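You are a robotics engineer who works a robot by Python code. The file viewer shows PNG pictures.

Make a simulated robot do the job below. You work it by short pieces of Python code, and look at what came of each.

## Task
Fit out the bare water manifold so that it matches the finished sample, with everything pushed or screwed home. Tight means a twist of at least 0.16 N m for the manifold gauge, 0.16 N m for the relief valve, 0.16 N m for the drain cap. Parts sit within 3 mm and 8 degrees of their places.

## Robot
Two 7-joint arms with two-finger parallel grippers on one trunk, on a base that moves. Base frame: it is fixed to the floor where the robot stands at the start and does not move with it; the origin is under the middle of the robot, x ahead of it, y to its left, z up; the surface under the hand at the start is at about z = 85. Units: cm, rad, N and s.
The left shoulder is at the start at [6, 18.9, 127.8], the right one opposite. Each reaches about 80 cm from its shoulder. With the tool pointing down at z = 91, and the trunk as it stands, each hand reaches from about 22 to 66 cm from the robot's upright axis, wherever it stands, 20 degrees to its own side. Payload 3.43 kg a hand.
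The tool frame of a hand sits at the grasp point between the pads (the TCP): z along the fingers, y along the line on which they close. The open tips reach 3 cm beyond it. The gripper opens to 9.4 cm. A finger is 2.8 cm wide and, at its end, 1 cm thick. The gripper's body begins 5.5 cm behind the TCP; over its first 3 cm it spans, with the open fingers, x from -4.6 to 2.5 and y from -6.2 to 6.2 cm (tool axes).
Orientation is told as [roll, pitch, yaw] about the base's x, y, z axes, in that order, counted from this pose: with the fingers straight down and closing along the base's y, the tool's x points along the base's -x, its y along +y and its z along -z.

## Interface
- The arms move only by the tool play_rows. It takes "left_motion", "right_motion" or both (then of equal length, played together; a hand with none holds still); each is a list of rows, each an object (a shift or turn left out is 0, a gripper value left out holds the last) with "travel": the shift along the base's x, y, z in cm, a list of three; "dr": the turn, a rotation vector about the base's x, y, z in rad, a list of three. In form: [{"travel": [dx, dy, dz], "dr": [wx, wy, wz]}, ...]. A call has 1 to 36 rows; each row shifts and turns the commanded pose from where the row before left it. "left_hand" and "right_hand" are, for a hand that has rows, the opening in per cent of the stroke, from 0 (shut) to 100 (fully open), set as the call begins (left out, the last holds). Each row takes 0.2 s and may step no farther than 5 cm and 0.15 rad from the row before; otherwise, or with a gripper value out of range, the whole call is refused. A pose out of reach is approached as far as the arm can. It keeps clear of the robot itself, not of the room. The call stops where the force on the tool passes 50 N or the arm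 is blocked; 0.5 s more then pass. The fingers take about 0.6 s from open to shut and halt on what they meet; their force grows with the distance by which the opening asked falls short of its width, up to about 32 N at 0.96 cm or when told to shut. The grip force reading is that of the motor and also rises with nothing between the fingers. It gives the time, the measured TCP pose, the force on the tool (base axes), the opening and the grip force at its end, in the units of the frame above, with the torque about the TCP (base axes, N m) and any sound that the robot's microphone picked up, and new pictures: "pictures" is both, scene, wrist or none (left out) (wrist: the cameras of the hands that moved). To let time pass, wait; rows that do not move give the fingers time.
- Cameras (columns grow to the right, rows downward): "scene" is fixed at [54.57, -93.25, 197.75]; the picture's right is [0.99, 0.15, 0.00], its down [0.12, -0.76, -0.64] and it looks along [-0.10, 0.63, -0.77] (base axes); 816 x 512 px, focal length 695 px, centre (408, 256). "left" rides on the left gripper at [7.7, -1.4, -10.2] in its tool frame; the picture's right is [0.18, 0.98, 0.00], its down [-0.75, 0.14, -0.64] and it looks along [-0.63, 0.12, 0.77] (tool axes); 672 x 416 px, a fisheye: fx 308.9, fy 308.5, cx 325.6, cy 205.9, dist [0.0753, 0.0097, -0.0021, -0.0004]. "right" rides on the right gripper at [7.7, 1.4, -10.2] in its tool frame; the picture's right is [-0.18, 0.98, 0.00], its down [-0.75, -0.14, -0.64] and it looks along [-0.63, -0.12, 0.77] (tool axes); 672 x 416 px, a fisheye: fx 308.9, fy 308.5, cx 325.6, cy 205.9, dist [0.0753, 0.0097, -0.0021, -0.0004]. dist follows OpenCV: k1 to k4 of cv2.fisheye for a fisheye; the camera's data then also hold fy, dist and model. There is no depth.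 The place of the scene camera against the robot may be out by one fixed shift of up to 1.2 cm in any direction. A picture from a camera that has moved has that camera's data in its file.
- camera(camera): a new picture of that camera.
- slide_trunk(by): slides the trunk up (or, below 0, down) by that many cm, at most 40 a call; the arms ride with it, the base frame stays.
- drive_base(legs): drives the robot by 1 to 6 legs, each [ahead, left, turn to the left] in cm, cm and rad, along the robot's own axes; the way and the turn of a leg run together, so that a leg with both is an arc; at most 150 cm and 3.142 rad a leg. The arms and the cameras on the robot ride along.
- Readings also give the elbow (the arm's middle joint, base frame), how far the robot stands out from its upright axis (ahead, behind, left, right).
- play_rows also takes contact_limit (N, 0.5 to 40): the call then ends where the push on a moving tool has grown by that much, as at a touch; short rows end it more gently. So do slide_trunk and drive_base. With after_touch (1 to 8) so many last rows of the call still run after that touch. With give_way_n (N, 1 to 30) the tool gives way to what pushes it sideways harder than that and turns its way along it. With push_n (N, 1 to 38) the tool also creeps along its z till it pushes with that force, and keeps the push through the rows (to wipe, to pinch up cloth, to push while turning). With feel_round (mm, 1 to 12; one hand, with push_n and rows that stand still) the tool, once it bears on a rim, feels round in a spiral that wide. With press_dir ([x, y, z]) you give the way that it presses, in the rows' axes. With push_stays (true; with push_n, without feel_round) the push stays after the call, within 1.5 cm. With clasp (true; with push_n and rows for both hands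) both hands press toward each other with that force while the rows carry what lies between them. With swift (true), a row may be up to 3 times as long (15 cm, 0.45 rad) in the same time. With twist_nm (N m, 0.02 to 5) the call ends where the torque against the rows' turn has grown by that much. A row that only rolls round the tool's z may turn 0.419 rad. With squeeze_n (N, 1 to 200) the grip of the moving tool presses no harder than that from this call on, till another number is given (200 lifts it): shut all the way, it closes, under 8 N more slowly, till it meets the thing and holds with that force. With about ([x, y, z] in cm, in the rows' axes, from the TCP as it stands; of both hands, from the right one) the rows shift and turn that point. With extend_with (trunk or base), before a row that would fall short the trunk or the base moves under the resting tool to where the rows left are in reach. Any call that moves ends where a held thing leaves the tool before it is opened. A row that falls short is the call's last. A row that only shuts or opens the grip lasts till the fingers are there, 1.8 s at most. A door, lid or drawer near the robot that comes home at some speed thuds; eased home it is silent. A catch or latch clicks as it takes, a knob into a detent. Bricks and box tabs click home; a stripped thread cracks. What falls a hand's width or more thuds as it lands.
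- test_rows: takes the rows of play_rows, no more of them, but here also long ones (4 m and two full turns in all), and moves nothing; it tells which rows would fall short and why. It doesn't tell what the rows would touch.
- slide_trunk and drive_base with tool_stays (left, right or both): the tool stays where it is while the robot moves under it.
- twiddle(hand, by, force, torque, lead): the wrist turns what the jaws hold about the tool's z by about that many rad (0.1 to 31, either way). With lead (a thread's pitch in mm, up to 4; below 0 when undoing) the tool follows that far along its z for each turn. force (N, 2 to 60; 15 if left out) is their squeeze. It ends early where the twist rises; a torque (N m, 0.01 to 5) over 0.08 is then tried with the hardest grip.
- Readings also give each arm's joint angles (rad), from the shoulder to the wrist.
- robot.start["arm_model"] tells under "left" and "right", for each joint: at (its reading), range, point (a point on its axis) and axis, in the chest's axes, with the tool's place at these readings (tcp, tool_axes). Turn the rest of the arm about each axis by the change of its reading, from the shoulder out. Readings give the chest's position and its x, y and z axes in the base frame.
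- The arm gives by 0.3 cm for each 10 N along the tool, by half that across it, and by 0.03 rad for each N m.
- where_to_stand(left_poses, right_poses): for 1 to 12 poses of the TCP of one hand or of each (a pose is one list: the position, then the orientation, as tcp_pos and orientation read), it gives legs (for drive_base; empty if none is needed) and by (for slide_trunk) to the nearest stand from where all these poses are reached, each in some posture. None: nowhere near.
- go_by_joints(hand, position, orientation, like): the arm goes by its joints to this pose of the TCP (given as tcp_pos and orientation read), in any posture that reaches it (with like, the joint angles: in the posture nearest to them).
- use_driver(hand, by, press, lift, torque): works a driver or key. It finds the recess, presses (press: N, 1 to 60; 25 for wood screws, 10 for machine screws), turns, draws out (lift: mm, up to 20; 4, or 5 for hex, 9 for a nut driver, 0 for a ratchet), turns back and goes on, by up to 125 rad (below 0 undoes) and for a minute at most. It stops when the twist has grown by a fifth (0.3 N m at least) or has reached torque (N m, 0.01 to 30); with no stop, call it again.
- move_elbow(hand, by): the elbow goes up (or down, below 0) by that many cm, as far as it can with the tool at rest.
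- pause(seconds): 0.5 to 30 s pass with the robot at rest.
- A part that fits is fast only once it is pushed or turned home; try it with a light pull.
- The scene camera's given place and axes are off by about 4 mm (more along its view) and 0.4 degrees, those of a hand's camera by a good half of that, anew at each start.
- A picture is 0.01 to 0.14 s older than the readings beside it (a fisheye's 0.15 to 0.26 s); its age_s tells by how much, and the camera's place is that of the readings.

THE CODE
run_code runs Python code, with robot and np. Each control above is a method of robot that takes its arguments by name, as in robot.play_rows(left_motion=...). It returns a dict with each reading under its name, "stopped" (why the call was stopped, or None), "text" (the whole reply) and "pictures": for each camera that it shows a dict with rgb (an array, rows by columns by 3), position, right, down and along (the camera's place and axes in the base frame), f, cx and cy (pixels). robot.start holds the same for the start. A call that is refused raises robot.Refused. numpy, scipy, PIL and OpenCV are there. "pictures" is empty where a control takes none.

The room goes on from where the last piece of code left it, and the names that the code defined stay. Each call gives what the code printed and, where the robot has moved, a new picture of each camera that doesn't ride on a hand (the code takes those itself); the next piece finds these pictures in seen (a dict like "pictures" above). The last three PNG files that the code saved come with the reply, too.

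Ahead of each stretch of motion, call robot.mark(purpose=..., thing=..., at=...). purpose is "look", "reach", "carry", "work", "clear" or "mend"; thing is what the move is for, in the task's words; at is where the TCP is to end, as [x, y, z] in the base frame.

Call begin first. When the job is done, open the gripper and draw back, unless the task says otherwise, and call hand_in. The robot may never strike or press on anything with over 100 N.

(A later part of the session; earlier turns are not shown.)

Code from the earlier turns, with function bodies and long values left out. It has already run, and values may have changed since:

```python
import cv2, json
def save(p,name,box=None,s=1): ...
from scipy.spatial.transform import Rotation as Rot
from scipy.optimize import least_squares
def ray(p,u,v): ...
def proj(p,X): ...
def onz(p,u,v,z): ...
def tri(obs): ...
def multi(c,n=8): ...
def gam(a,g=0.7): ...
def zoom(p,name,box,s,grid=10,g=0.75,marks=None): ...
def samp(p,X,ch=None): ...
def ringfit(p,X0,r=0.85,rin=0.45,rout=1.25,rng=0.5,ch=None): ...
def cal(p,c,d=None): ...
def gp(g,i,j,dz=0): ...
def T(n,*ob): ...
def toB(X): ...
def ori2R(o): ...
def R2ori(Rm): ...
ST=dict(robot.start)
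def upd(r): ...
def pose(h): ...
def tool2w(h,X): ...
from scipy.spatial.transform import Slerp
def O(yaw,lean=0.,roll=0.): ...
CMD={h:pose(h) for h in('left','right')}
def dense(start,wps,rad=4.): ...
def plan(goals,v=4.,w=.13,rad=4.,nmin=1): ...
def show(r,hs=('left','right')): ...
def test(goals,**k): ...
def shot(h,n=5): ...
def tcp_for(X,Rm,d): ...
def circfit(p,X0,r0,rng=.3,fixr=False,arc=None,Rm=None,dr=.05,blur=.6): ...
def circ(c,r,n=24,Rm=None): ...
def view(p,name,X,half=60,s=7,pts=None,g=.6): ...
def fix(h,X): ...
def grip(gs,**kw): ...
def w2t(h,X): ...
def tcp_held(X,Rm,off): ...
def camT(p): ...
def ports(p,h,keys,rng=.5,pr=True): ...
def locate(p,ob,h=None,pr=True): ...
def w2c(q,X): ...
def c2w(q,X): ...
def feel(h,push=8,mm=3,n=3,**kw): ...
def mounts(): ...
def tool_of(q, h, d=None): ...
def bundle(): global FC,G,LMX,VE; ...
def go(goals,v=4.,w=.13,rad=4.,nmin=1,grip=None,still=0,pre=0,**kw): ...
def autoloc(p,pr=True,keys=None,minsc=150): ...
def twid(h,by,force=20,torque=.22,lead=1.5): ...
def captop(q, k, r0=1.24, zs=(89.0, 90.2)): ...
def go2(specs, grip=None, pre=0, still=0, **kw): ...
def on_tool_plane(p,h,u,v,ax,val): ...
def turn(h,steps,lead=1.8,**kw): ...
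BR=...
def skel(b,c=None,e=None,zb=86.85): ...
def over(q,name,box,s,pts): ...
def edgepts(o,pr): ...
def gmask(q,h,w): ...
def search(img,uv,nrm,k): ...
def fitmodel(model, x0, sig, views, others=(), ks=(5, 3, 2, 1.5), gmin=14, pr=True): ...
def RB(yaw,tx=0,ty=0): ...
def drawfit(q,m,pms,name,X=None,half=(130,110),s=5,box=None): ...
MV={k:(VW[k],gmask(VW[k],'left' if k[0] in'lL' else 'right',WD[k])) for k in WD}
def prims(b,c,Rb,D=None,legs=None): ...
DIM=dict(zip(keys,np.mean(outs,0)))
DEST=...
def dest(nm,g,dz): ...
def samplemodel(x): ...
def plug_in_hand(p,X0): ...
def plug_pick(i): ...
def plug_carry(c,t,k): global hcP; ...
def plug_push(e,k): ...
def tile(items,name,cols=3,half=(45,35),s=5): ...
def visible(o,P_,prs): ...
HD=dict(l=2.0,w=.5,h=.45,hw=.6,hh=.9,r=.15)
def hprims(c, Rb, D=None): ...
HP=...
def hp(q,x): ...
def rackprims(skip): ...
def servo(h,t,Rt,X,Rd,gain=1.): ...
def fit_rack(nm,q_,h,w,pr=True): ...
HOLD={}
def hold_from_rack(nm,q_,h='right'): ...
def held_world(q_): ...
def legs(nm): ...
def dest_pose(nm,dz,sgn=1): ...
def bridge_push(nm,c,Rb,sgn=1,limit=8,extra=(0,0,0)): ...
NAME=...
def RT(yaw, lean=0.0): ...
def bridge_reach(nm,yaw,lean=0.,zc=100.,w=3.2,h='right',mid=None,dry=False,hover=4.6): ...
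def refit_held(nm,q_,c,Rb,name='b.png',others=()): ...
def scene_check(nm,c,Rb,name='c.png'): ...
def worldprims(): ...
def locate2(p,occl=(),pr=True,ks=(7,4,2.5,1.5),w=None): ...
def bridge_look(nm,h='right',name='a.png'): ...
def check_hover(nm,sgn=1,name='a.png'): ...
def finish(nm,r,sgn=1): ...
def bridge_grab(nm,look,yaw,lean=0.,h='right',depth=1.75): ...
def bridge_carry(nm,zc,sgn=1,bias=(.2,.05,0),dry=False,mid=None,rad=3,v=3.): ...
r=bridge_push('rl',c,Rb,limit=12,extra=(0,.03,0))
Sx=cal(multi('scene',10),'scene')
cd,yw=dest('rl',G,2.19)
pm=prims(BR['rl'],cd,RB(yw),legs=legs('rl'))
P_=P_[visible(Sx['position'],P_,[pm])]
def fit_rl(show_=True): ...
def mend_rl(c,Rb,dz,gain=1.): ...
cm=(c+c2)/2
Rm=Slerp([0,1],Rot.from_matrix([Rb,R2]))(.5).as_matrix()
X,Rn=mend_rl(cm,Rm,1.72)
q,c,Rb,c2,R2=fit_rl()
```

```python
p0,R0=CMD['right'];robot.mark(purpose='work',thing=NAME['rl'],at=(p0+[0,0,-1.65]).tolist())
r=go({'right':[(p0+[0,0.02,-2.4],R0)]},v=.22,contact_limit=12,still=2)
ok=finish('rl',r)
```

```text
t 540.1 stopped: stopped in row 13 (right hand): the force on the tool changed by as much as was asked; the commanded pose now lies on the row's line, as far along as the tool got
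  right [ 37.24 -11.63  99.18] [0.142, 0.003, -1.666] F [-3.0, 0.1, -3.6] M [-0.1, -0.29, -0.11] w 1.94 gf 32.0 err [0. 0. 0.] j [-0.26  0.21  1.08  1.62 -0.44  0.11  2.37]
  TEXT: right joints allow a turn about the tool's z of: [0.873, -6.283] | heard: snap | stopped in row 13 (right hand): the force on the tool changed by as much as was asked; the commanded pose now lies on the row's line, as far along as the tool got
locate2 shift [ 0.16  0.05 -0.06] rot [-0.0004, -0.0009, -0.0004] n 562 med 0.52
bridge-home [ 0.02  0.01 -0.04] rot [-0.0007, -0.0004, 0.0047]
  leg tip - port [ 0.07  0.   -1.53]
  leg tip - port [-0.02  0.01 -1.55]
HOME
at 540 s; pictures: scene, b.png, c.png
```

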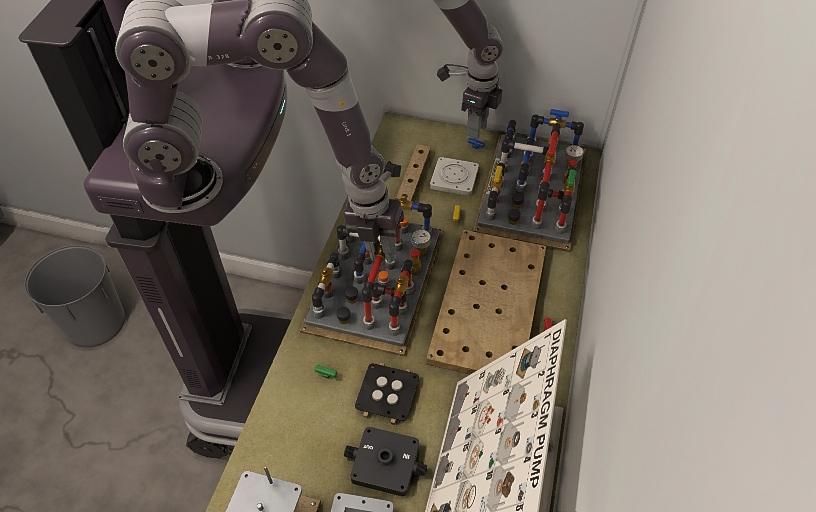

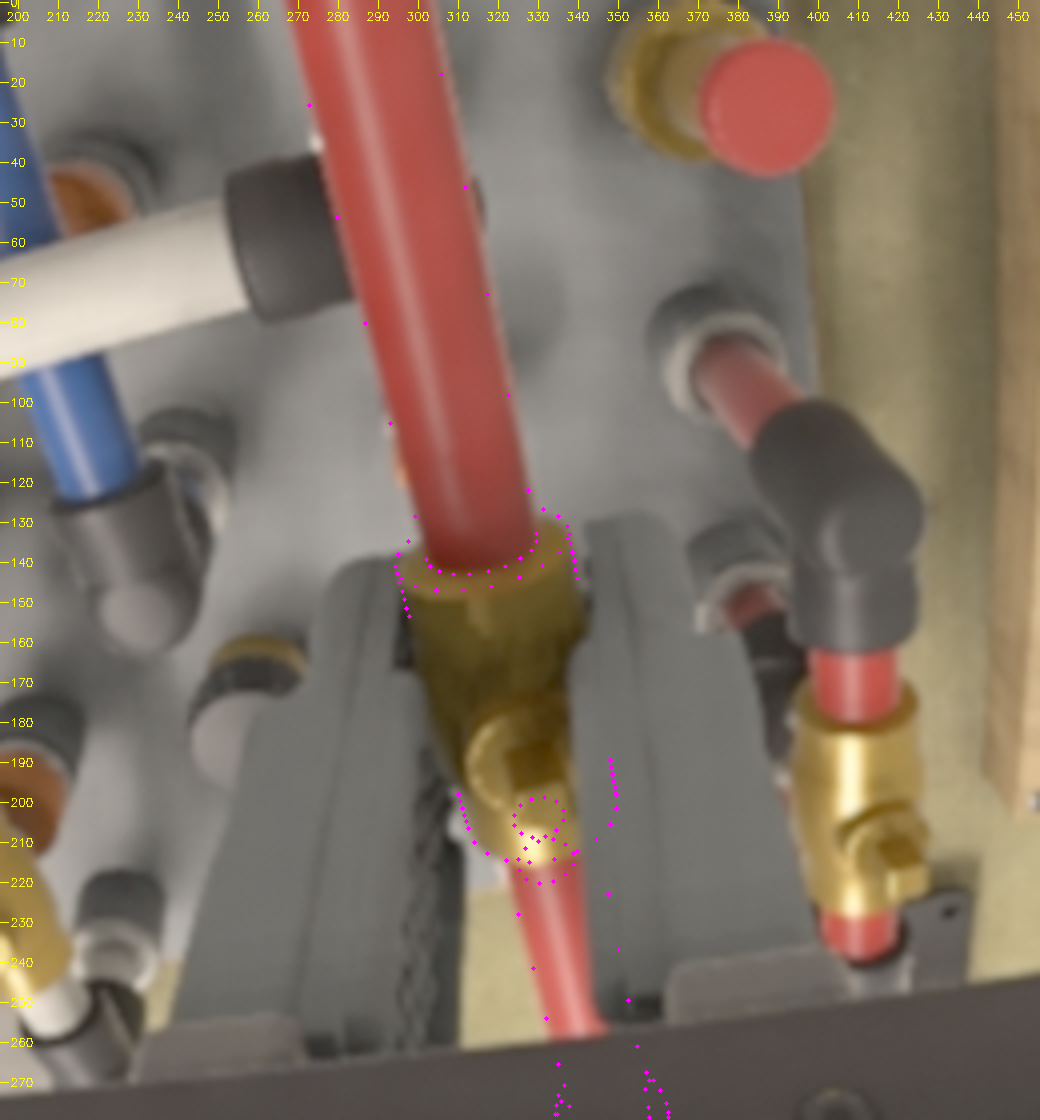

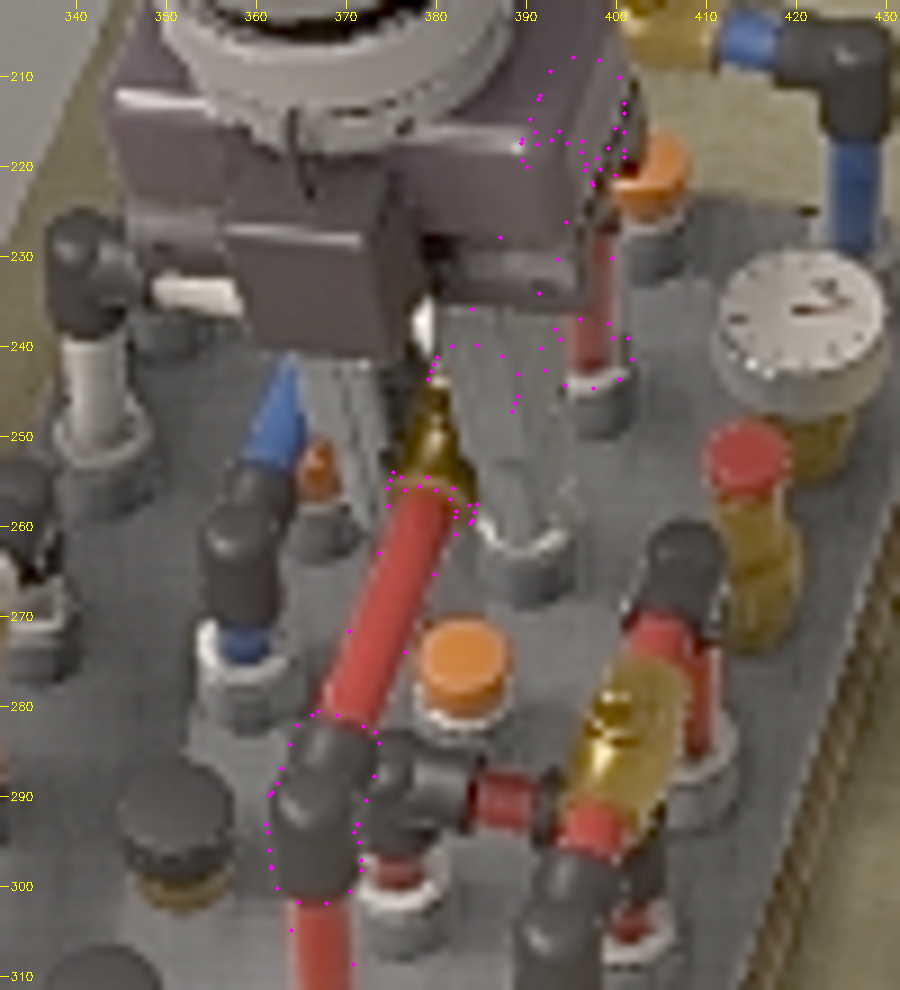

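```python
print({k:np.round(v,3).tolist() for k,v in HP.items()},HD,DIM)
print([ (np.round(j['range'],2).tolist()) for j in robot.start['arm_model']['right']['joints']] if 'joints' in robot.start['arm_model']['right'] else robot.start['arm_model']['right'])
def VM(q,w,h='right'):
    qg=dict(q);qg['rgb']=gam(q['rgb'],.7);return qg,gmask(q,h,w)
vs=[VM(MV['rlA'],3.25),VM(MV['rlB'],3.25),VM(MV['bvA'],3.2),VM(MV['rlg'],1.97)]
oth=[prims(BR['rl'],BR['rl']['c'],RB(G[3]))]
x=fitmodel(lambda x:hprims(x[:3],RB(x[3])),[70.3,-16.1,86.55,.2],np.array([.5,.5,.1,.2]),vs,oth,ks=(8,5,3,2,1.5))
HP['red']=x
for i,(qq,m) in enumerate(vs[:3]):
    pm=hprims(x[:3],RB(x[3]));P_,_=edgepts(qq['position'],pm);P_=P_[visible(qq['position'],P_,[pm])]
    view(qq,'abc'[i]+'.png',x[:3],(60,50),7,P_)
```

```text
{'blue': [51.595, 34.529, 86.479, 1.242], 'yellow': [49.566, 10.73, 86.631, 0.002], 'green': [30.599, -31.947, 86.537, 1.386], 'red': [70.0, -15.8, 86.6, 0.2]} {'l': np.float64(2.033623685496057), 'w': np.float64(0.5316919586667838), 'h': np.float64(0.47023321619981967), 'hw': np.float64(0.6589225297653267), 'hh': np.float64(0.8312350223936719), 'r': 0.15} {'rp': np.float64(0.6009865801869586), 're': np.float64(0.899741309272521), 'le': np.float64(1.838017484152874), 'rv': np.float64(0.9326687148680408), 'lv': np.float64(1.8404430084290189), 'rs': 0.92, 'lu': np.float64(1.821800047500249)}
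{'at': [0.13195, 0.23318, 0.28117, 2.2054, 0.0, 0.42185, -0.13195], 'range': [[-2.25147, 2.25147], [-0.31416, 2.70526], [-0.45379, 1.65806], [0.03491, 2.56563], [-2.86234, 2.86234], [-2.00713, 0.95993], [-3.00197, 3.00197]], 'point': [[5.87, -18.84, -9.95], [5.85, -18.83, 0.05], [9.47, -19.31, 15.51], [20.19, -20.73, 27.63], [26.85, -21.61, 21.17], [34.33, -22.61, 4.39], [34.34, -22.61, -2.61]], 'axis': [[0.0011, -0.0004, -1.0], [0.1316, 0.9913, -0.0003], [0.1316, 0.9913, -0.0003], [0.1316, 0.9913, -0.0003], [0.4069, -0.0542, -0.9119], [0.1315, 0.9913, -0.0003], [0.0011, -0.0004, -1.0]], 'slides': [False, False, False, False, False, False, False], 'tcp': [34.36, -22.62, -16.11], 'tool_axes': [[-1.0, -0.0001, -0.0011], [-0.0001, 1.0, -0.0004], [0.0011, -0.0004, -1.0]]}
fit [70.46, -15.952, 86.485, 0.207] sd [0.015, 0.034, 0.067, 0.005] n [75, 49, 64, 70] med 0.76
at 540 s; pictures: a.png, b.png, c.png
```

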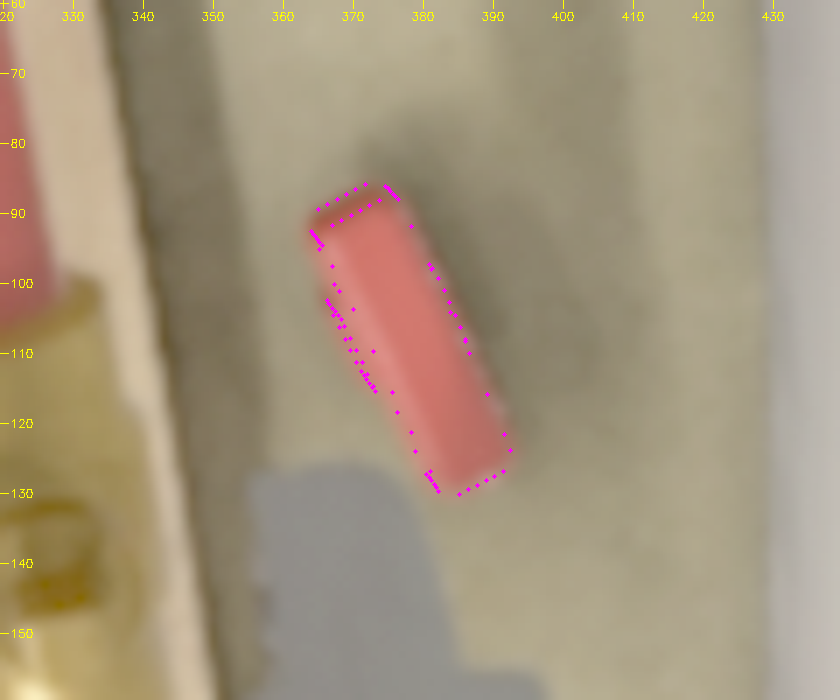

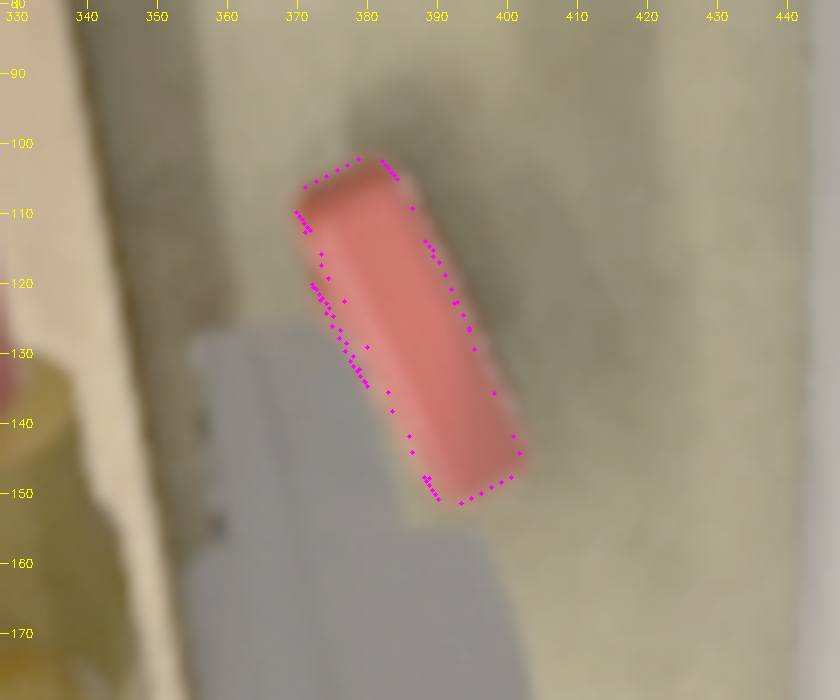

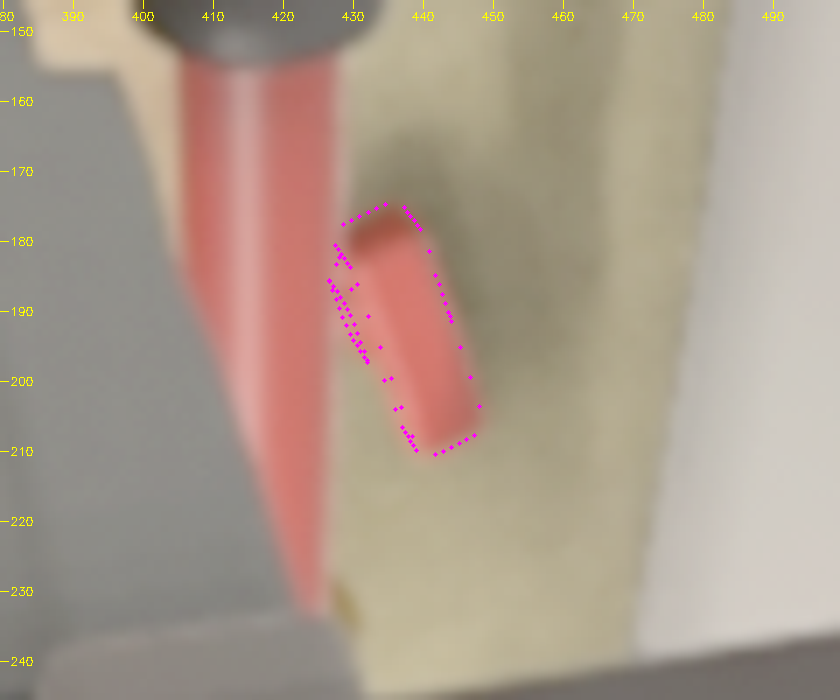

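```python
def RL(yaw,lean): return Rot.from_euler('z',yaw).as_matrix()@Rot.from_rotvec([0,-lean,0]).as_matrix()@O(0)
hr=HP['red'];cb=hr[:3]-[0,0,.47]
for lean in(.25,.3,.35,.4,.45,.5):
    Rd=RL(hr[3],lean);X=cb-Rd[:,2]*2.3;print(lean,X)
    Rf=RL(G[3],lean);Xf=gp(G,2,2);Xf[2]=99.92;Xf=Xf-Rf[:,2]*2.3
    test({'right':[(CMD['right'][0]+[0,0,5],None,3),(X-Rd[:,2]*10,Rd,3),(X,Rd,.1),(X+[-2,0,8],Rd,3),(Xf+[8,0,4],Rf),(Xf+[0,0,3],Rf,2),(Xf,Rf)]},v=4)
# rack holes triangulated
A,B=MV['rlA'],MV['rlB']
for a,b in(((242.5,61),(229.5,77)),((188,77.5),(168,97)),((264,131),(257,155)),((214.5,144),(202,170))): print(tri([(A,*a),(B,*b)]) if True else 0)
```

```text
0.25 [ 69.9  -16.07  88.24]
{'right': 31}
right hand would fall short: row 18, 19 (row 18: joint 6 at its end (1 is at the shoulder); short by 0.7 cm and 0.0 rad; another posture of the arm reaches the last pose; with extend_with the robot looks for a place from which the rows are in reach)
0.3 [ 69.79 -16.09  88.21]
{'right': 31}
right hand would fall short: row 19 (row 19: the arm is stretched; short by 2.4 cm and 0.0 rad; another posture of the arm reaches the last pose; with extend_with the robot looks for a place from which the rows are in reach)
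0.35 [ 69.69 -16.11  88.18]
{'right': 31}
right hand would fall short: row 19 (row 19: the arm is stretched; short by 0.8 cm and 0.0 rad; another posture of the arm reaches the last pose; with extend_with the robot looks for a place from which the rows are in reach)
0.4 [ 69.58 -16.14  88.13]
{'right': 31}
every row is in reach
0.45 [ 69.48 -16.16  88.09]
{'right': 31}
every row is in reach
0.5 [ 69.38 -16.18  88.03]
{'right': 31}
every row is in reach
(array([61.25, -8.3 , 86.9 ]), [array([-0.1, -0.1]), array([0.1, 0.1])])
(array([56.95, -7.84, 87.03]), [array([-0., -0.]), array([0., 0.])])
(array([ 60.58, -14.38,  86.62]), [array([0.1, 0. ]), array([-0.1, -0. ])])
(array([ 56.24, -13.84,  86.8 ]), [array([0.1, 0.1]), array([-0.1, -0.1])])
at 540 s; pictures: scene
```

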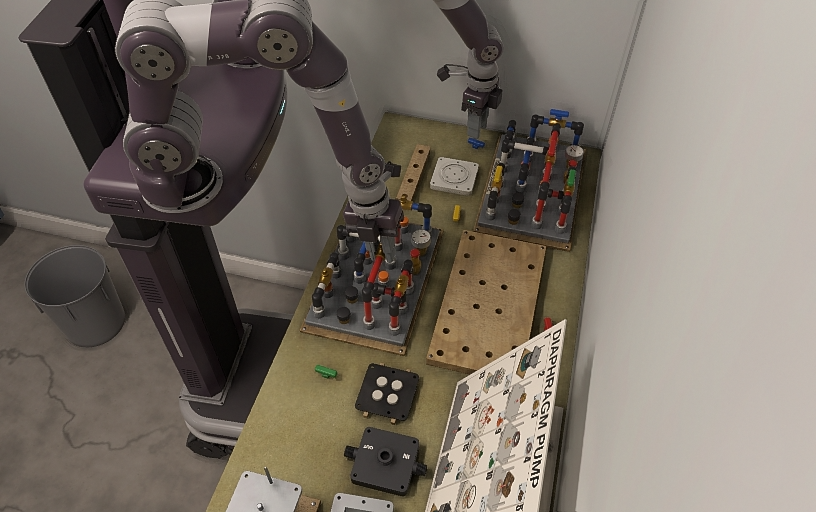

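```python
YC={'left':.03,'right':-.04};HN={k:k+' valve handle' for k in HP};HV={'yellow':'wv','green':'rv','blue':'bv','red':'rl'};HH={}
def h_look(nm,h,name='a.png',loc=True,sz=.08,ks=(8,5,3,2,1.5)):
    p=shot(h);q=locate2(p) if loc else cal(p,h);v_=VM(q,ST[h+'_width'],h)
    x=fitmodel(lambda x:hprims(x[:3],RB(x[3])),HP[nm],np.array([.4,.4,sz,.1]),[v_],[],ks=ks);t_,R_=tool_of(q,h)
    print(nm,'fit-known',x-HP[nm],'in tool',(x[:3]-t_)@R_,'ori',np.round(R2ori(R_),3).tolist())
    pm=hprims(x[:3],RB(x[3]));P_,_=edgepts(q['position'],pm);P_=P_[visible(q['position'],P_,[pm])]
    view(q,name,x[:3],(100,85),5,P_);return q,x,t_,R_
lb=h_look('blue','left',loc=False)
print(CMD['left'][0],R2ori(CMD['left'][1]))
g=HP['green'];Rg=O(g[3]-np.pi/2);Xg=g[:3]+[0,0,5.6]-np.array([.1,.1,0]);p0,R0=CMD['right']
wr=[(p0-R0[:,2]*5.2,None,3),(np.array([32,-28.5,103]),O(-.6),4),(Xg+[0,0,4],Rg,3),(Xg,Rg)]
test({'right':wr},v=3.5)
```

```text
fit [50.861, 34.499, 87.54, 1.229] sd [0.04, 0.009, 0.085, 0.006] n [71] med 0.48
blue fit-known [-0.73 -0.03  1.06 -0.01] in tool [0.46 0.   5.27] ori [-0.006, -0.001, -0.329]
[51.38 34.53 92.85] [ 0.    0.   -0.33]
{'right': 16}
every row is in reach
at 540 s; pictures: scene, a.png
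```

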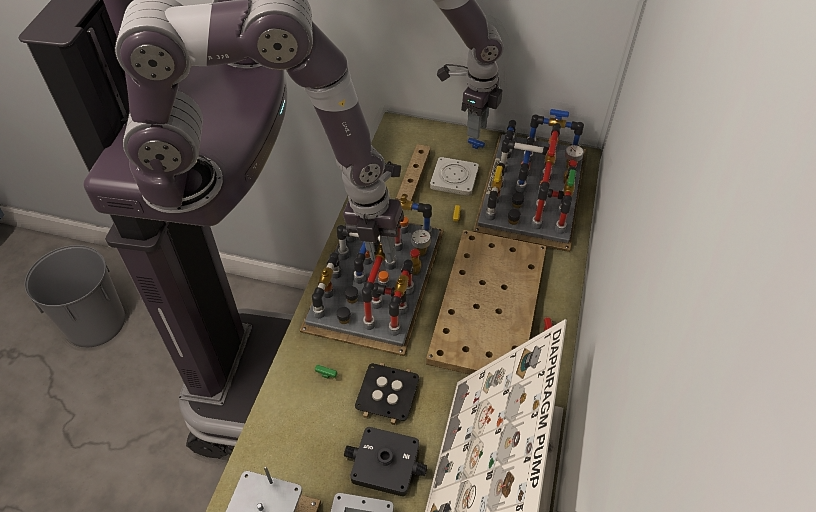

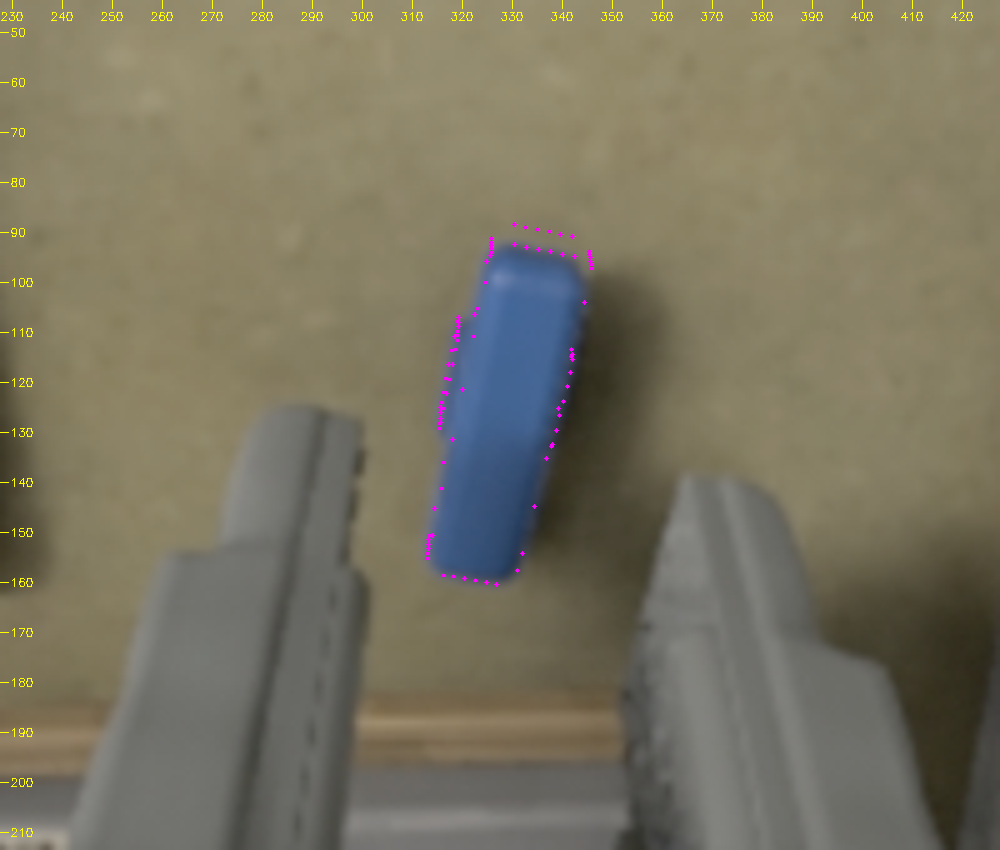

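```python
def sil(q,c,Rb):
    m=np.zeros((q['rgb'].shape[0]*4,q['rgb'].shape[1]*4),np.uint8);cy=hprims(c,Rb)[0]
    for part in(cy[:12],cy[12:]):
        P_,_=edgepts(q['position'],(part,[],[],[]));cv2.fillConvexPoly(m,cv2.convexHull(np.round(proj(q,P_)*4+1.5).astype(np.int32)),1)
    return (cv2.erode(m,np.ones((13,13),np.uint8))[2::4,2::4]>0).astype(np.uint8)
def hfit(f,x0,sig,views,others=(),ks=(4,3,2,1.5),pr=True):
    # outline-only fit of a handle; f(x)->(c,Rb)
    x=np.array(x0,float);x0=x.copy();imgs=[cv2.GaussianBlur(q['rgb'].astype(np.float32),(0,0),.5) for q,m in views]
    for k in ks:
        data=[]
        for (q,m0),img in zip(views,imgs):
            m=m0|sil(q,*f(x));pm=hprims(*f(x));P_,T_=edgepts(q['position'],pm);uv=proj(q,P_);tv=proj(q,P_+.01*T_)-uv;tv/=np.linalg.norm(tv,axis=1)[:,None]+1e-12;nr=np.stack([-tv[:,1],tv[:,0]],1)
            H,W=m.shape;ins=(uv[:,0]>1)&(uv[:,0]<W-2)&(uv[:,1]>1)&(uv[:,1]<H-2);ins[ins]&=m[np.round(uv[ins,1]).astype(int),np.round(uv[ins,0]).astype(int)]==0
            ins[ins]&=visible(q['position'],P_[ins],[pm,*others]);idx=np.where(ins)[0]
            off,g=search(img,uv[idx],nr[idx],k if q.get('model') else min(k,2));ok=g>10;idx=idx[ok];data.append((idx,uv[idx]+off[ok,None]*nr[idx],nr[idx],np.minimum(g[ok]/50,1)**.5))
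        def res(x):
            pm=hprims(*f(x));return np.concatenate([((proj(q,edgepts(q['position'],pm)[0][d[0]])-d[1])*d[2]).sum(1)*d[3]/.7 for (q,m),d in zip(views,data)]+[(x-x0)/sig])
        o=least_squares(res,x,loss='soft_l1',f_scale=max(1,k/2),x_scale=sig,max_nfev=15);x=o.x
    if pr: print('hfit',np.round(x,3).tolist(),'sd',np.round(np.sqrt(np.diag(np.linalg.inv(o.jac.T@o.jac))),3).tolist(),'n',[len(d[0]) for d in data],'med',np.median(np.abs(o.fun)).round(2))
    return x
def hdraw(q,c,Rb,name,half=(100,85),s=5,extra=None):
    pm=hprims(c,Rb);P_,_=edgepts(q['position'],pm);P_=P_[visible(q['position'],P_,[pm])]
    view(q,name,c,half,s,P_ if extra is None else np.vstack([P_,extra]))
def h_look(nm,h,name='a.png',loc=True,sz=.05,ks=(6,4,3,2,1.5),x0=None):
    p=shot(h);q=locate2(p) if loc else cal(p,h);x0=HP[nm] if x0 is None else x0
    x=hfit(lambda x:(x[:3],RB(x[3])),x0,np.array([.4,.4,sz,.1]),[VM(q,ST[h+'_width'],h)],ks=ks);t_,R_=tool_of(q,h)
    print(nm,'fit-known',x-HP[nm],'in tool',(x[:3]-t_)@R_,'ori',np.round(R2ori(R_),3).tolist());hdraw(q,x[:3],RB(x[3]),name);return q,x,t_,R_
lb=h_look('blue','left',loc=False)
```

```text
hfit [51.392, 34.365, 86.613, 1.235] sd [0.045, 0.012, 0.098, 0.006] n [72] med 0.46
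blue fit-known [-0.2  -0.16  0.13 -0.01] in tool [-0.09  0.05  6.2 ] ori [-0.006, -0.001, -0.329]
at 540 s; pictures: a.png
```

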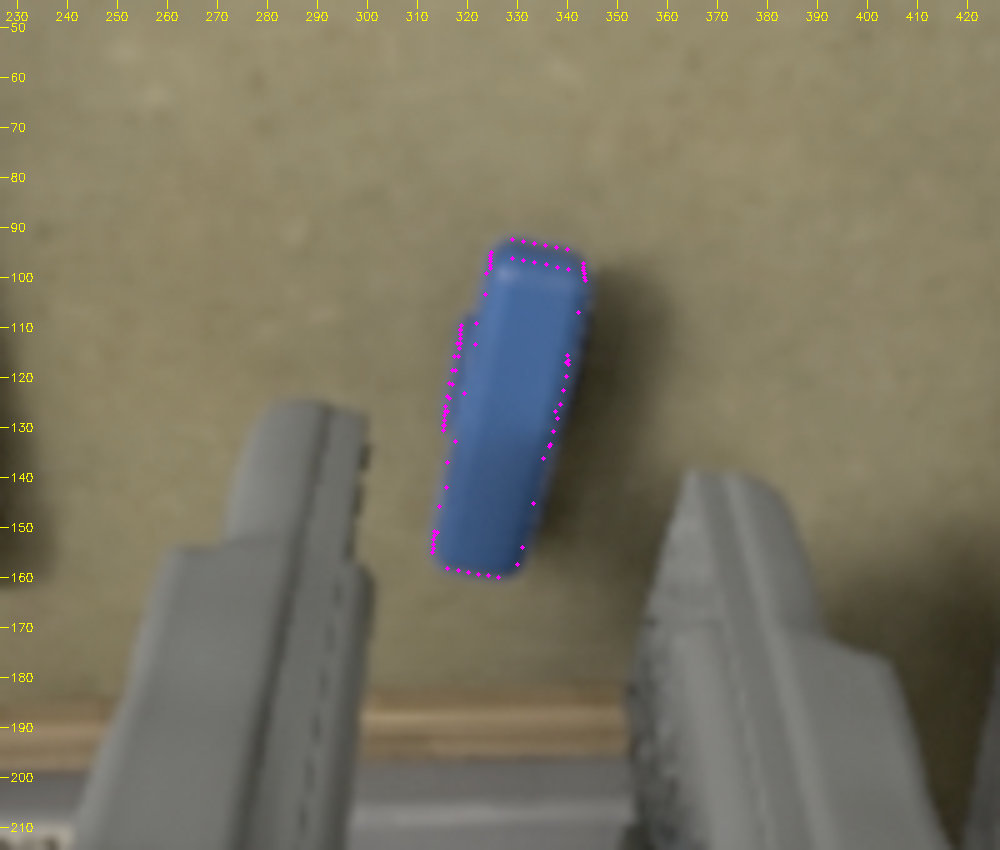

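```python
q_,x,t_,R_=lb;Rd=O(x[3]-np.pi/2);aim=np.array([x[0]+.05,x[1]-.015,86.55])-Rd@[0,YC['left'],2.3];Xl,Rl=servo('left',t_,R_,aim,Rd)
robot.mark(purpose='reach',thing='blue valve handle (left hand) and green valve handle (right hand)',at=(g[:3]+[0,0,2.25]).tolist())
go2({'right':(wr,dict(v=3.5)),'left':([(Xl,Rl)],dict(v=.4))},grip={'right':3.2},pre=3,still=1)
lb=h_look('blue','left',loc=False,x0=np.r_[x[:2],86.55,x[3]],sz=.1)
lg=h_look('green','right',name='b.png')
```

```text
t 545.4 stopped: None
  right [ 30.52 -31.93  92.02] [-0.007, 0.003, -0.184] F [0.9, 0.3, -1.0] M [-0.03, -0.01, -0.03] w 3.23 gf 0.1 err [ 0.02  0.12 -0.12] j [ 0.48  0.5   1.02  1.6  -0.24  0.02 -0.06]
  left [51.23 34.3  88.87] [0.0, 0.003, -0.34] F [0.4, -0.6, 0.0] M [0.02, -0.02, 0.02] w 2.95 gf 0.0 err [-0.28 -0.17 -0.02] j [ 0.33  1.16  0.46  0.95 -0.    0.57 -0.66]
  TEXT: left joints allow a turn about the tool's z of: [2.269, -3.665] | right joints allow a turn about the tool's z of: [3.316, -5.411]
hfit [51.66, 34.42, 86.559, 1.207] sd [0.037, 0.009, 0.06, 0.006] n [57] med 0.6
blue fit-known [ 0.06 -0.11  0.08 -0.04] in tool [-0.08  0.23  2.42] ori [0.0, 0.004, -0.34]
locate2 shift [0.16 0.04 0.1 ] rot [-0.0004, 0.0, -0.0011] n 355 med 0.39
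hfit [30.585, -31.929, 86.563, 1.401] sd [0.025, 0.012, 0.051, 0.007] n [75] med 0.45
green fit-known [-0.01  0.02  0.03  0.02] in tool [ 0.09 -0.09  5.51] ori [-0.007, 0.005, -0.185]
at 545 s; pictures: scene, a.png, b.png
```

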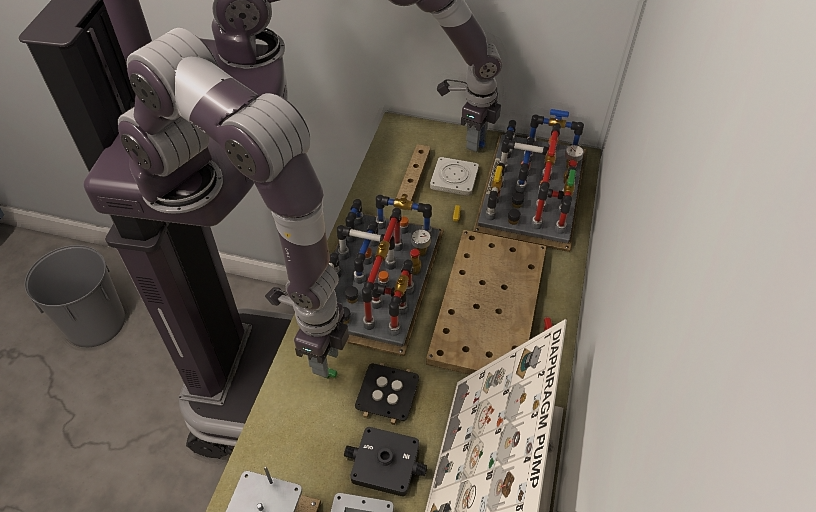

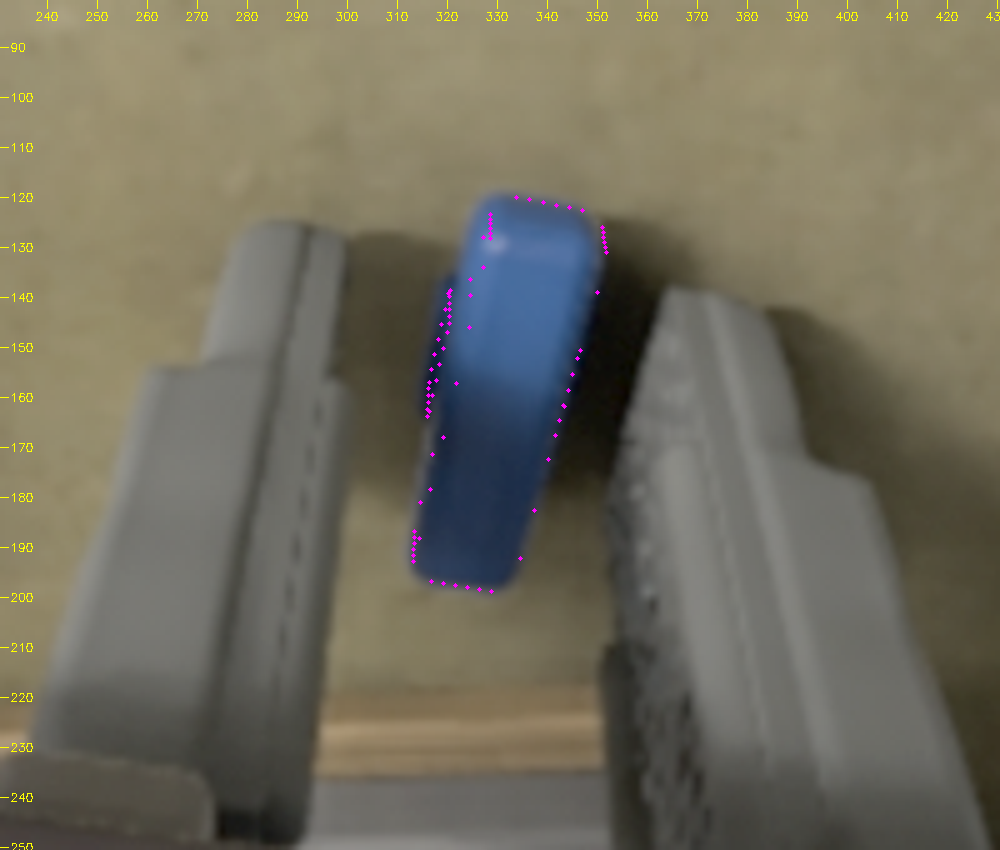

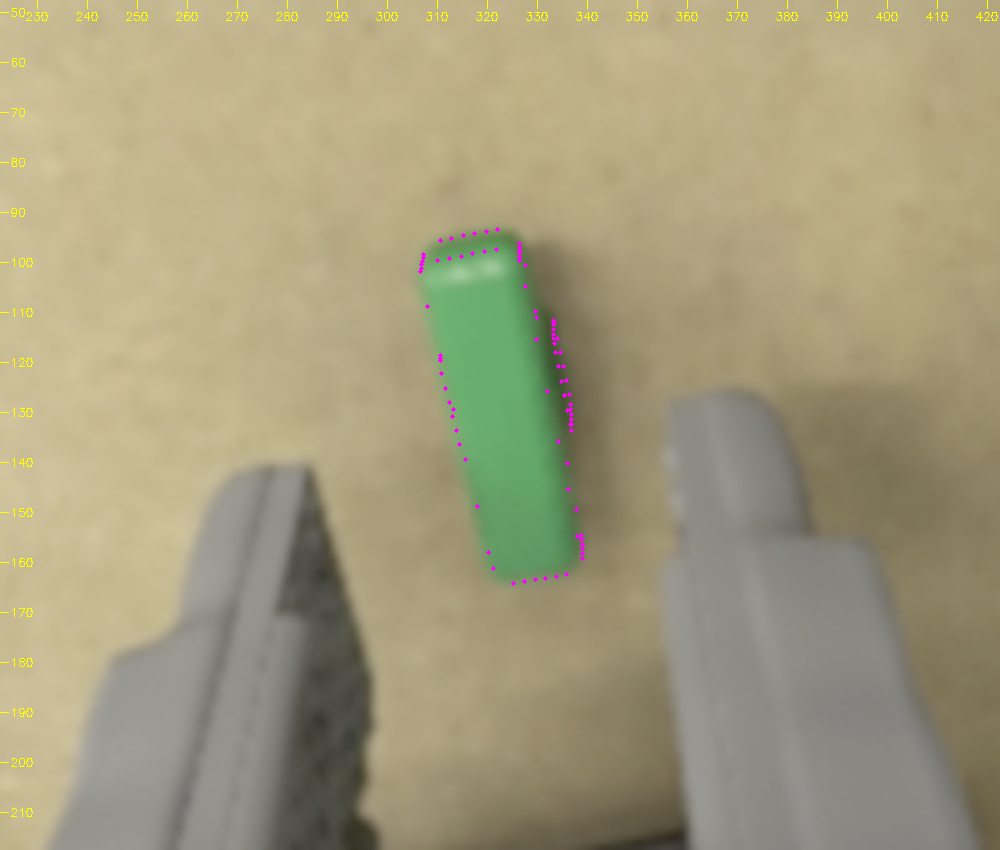

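```python
HD['w']=.56
q_,x,t_,R_=lb;Rd=O(1.228-np.pi/2);Xl,Rl=servo('left',t_,R_,x[:3]-Rd@[0,YC['left']+.05,2.22],Rd)
q_,x,t_,R_=lg;Rd=O(1.395-np.pi/2);Xr,Rr=servo('right',t_,R_,x[:3]-Rd@[0,YC['right'],2.25],Rd)
go({'left':[(Xl,Rl)],'right':[(Xr,Rr)]},v=.7,grip={'left':2.0},still=1)
lb=h_look('blue','left',loc=False,x0=lb[1],sz=.1,ks=(4,3,2,1.5))
lg=h_look('green','right',name='b.png',x0=lg[1],ks=(4,3,2,1.5))
```

```text
t 547.4 stopped: None
  left [51.45 34.38 88.68] [0.005, -0.001, -0.338] F [0.6, 1.0, -0.6] M [0.01, 0.0, 0.02] w 2.02 gf 0.0 err [-0.18 -0.2  -0.01] j [ 0.33  1.17  0.46  0.95 -0.    0.56 -0.67]
  right [ 30.44 -31.92  88.89] [-0.003, -0.003, -0.176] F [0.0, -0.9, 0.3] M [-0.01, 0.02, -0.03] w 3.23 gf 0.0 err [0.07 0.19 0.01] j [ 0.49  0.56  1.14  1.44 -0.26  0.   -0.05]
  TEXT: left joints allow a turn about the tool's z of: [2.269, -3.665] | right joints allow a turn about the tool's z of: [6.109, -5.411]
hfit [51.582, 34.45, 86.522, 1.215] sd [0.038, 0.011, 0.062, 0.008] n [33] med 0.37
blue fit-known [-0.01 -0.08  0.04 -0.03] in tool [0.1  0.03 2.08] ori [0.002, -0.001, -0.339]
locate2 shift [ 0.12 -0.07 -0.04] rot [0.0012, 0.0027, 0.0004] n 278 med 0.52
hfit [30.567, -31.965, 86.52, 1.386] sd [0.033, 0.014, 0.056, 0.006] n [57] med 0.46
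green fit-known [-0.03 -0.02 -0.02 -0.  ] in tool [-0.19 -0.1   2.21] ori [-0.003, 0.001, -0.175]
at 547 s; pictures: scene, a.png, b.png
```

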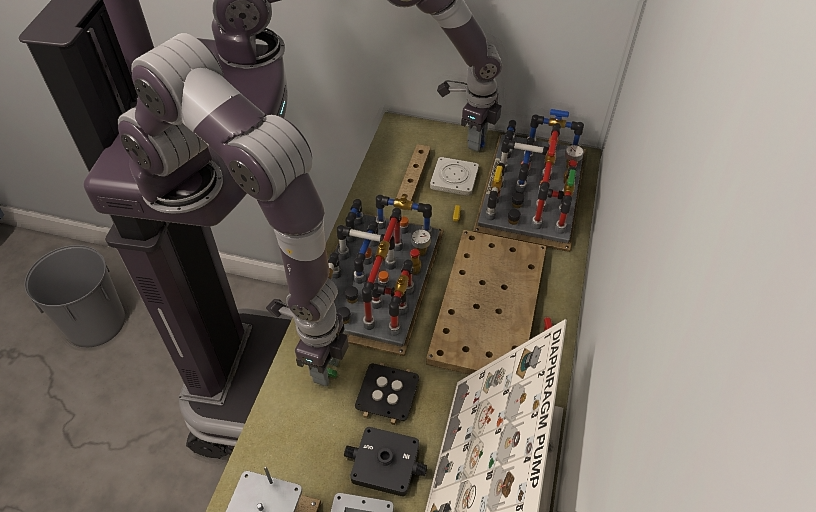

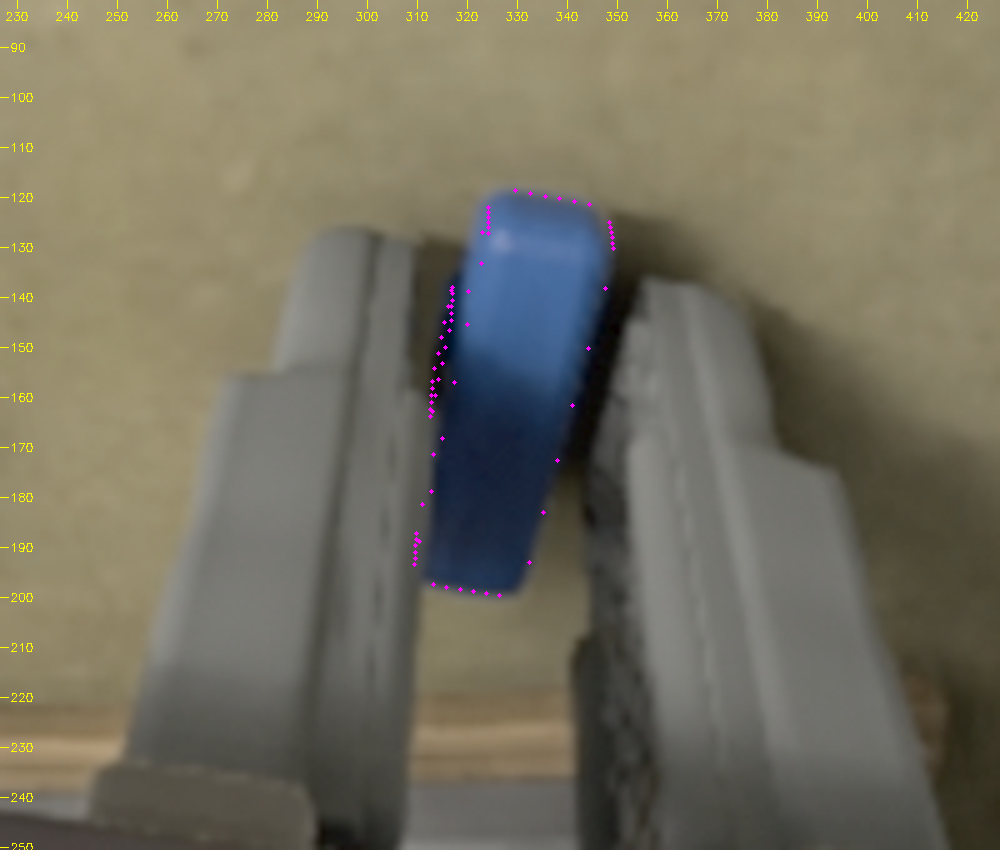

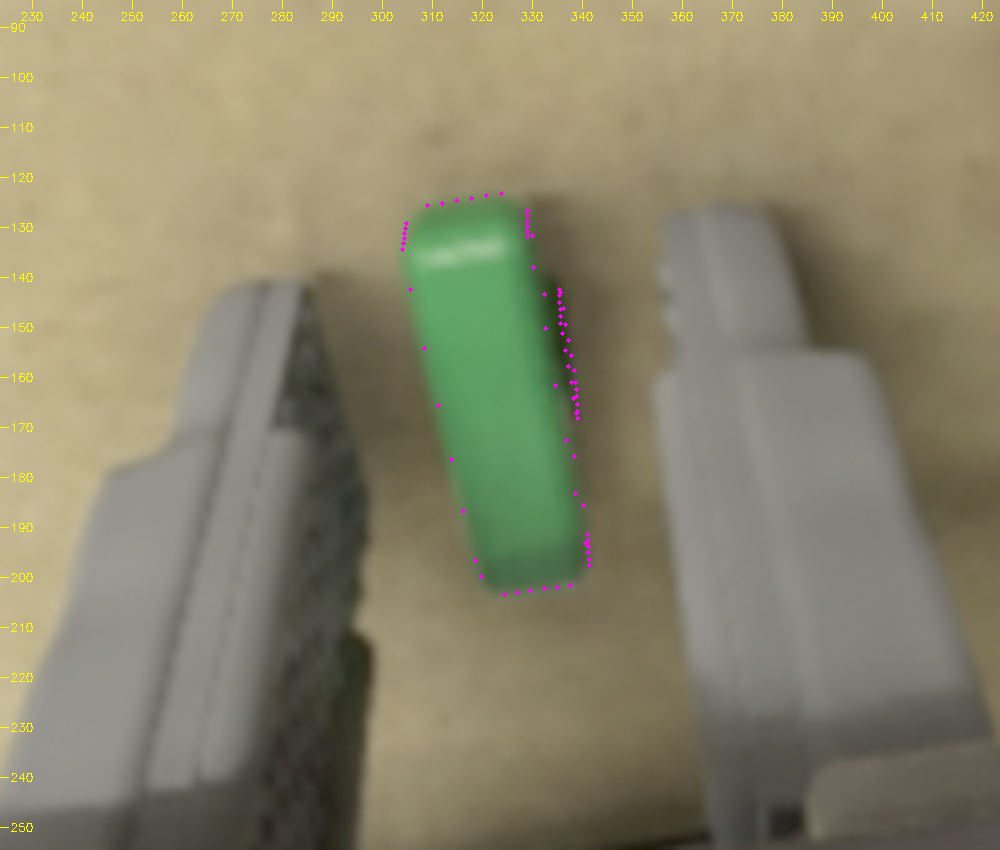

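```python
grip({'left':0,'right':0})
def h_hold(nm,h,look,name,loc):
    q0,x,t0,R0=look;p=shot(h);q=cal(p,h);t_,R_=tool_of(q,h)
    c0=t_+R_@((x[:3]-t0)@R0);Rb0=R_@R0.T@RB(x[3])
    f=lambda e:(c0+Rb0@e[:3],Rb0@Rot.from_rotvec(e[3:]).as_matrix())
    e=hfit(f,np.zeros(6),np.array([.1,.05,.04,.01,.015,.02]),[VM(q,ST[h+'_width'],h)],ks=(3,2,1.5));c,Rb=f(e)
    HH[h]=dict(nm=nm,pt=(c-t_)@R_,Rt=R_.T@Rb);print(nm,'in tool',HH[h]['pt'],np.round(Rot.from_matrix(HH[h]['Rt']).as_euler('xyz'),3).tolist());hdraw(q,c,Rb,name,(70,70),7)
h_hold('blue','left',lb,'a.png',False);h_hold('green','right',lg,'b.png',True)
```

```text
t 547.9 stopped: None
  left [51.44 34.37 88.69] [-0.002, -0.002, -0.34] F [0.0, -0.3, 0.0] M [-0.02, -0.01, -0.02] w 1.31 gf 32.1 err [-0.19 -0.21  0.  ] j [ 0.33  1.17  0.46  0.94  0.01  0.57 -0.67]
  right [ 30.44 -31.93  88.92] [-0.003, -0.002, -0.167] F [0.9, 0.4, -0.2] M [-0.01, 0.03, -0.01] w 1.3 gf 32.1 err [0.07 0.18 0.04] j [ 0.49  0.56  1.13  1.44 -0.27  0.01 -0.06]
  TEXT: left joints allow a turn about the tool's z of: [2.269, -3.665] | right joints allow a turn about the tool's z of: [6.109, -5.411]
hfit [-0.03, 0.006, 0.004, -0.0, -0.0, 0.02] sd [0.019, 0.021, 0.038, 0.01, 0.015, 0.009] n [18] med 0.43
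blue in tool [0.11 0.   2.07] [-3.141, -0.002, 1.567]
hfit [0.033, 0.002, -0.014, 0.0, -0.002, 0.007] sd [0.039, 0.023, 0.039, 0.01, 0.015, 0.019] n [18] med 0.44
green in tool [-0.19 -0.07  2.22] [3.141, 0.005, 1.574]
at 548 s; pictures: scene, a.png, b.png
```

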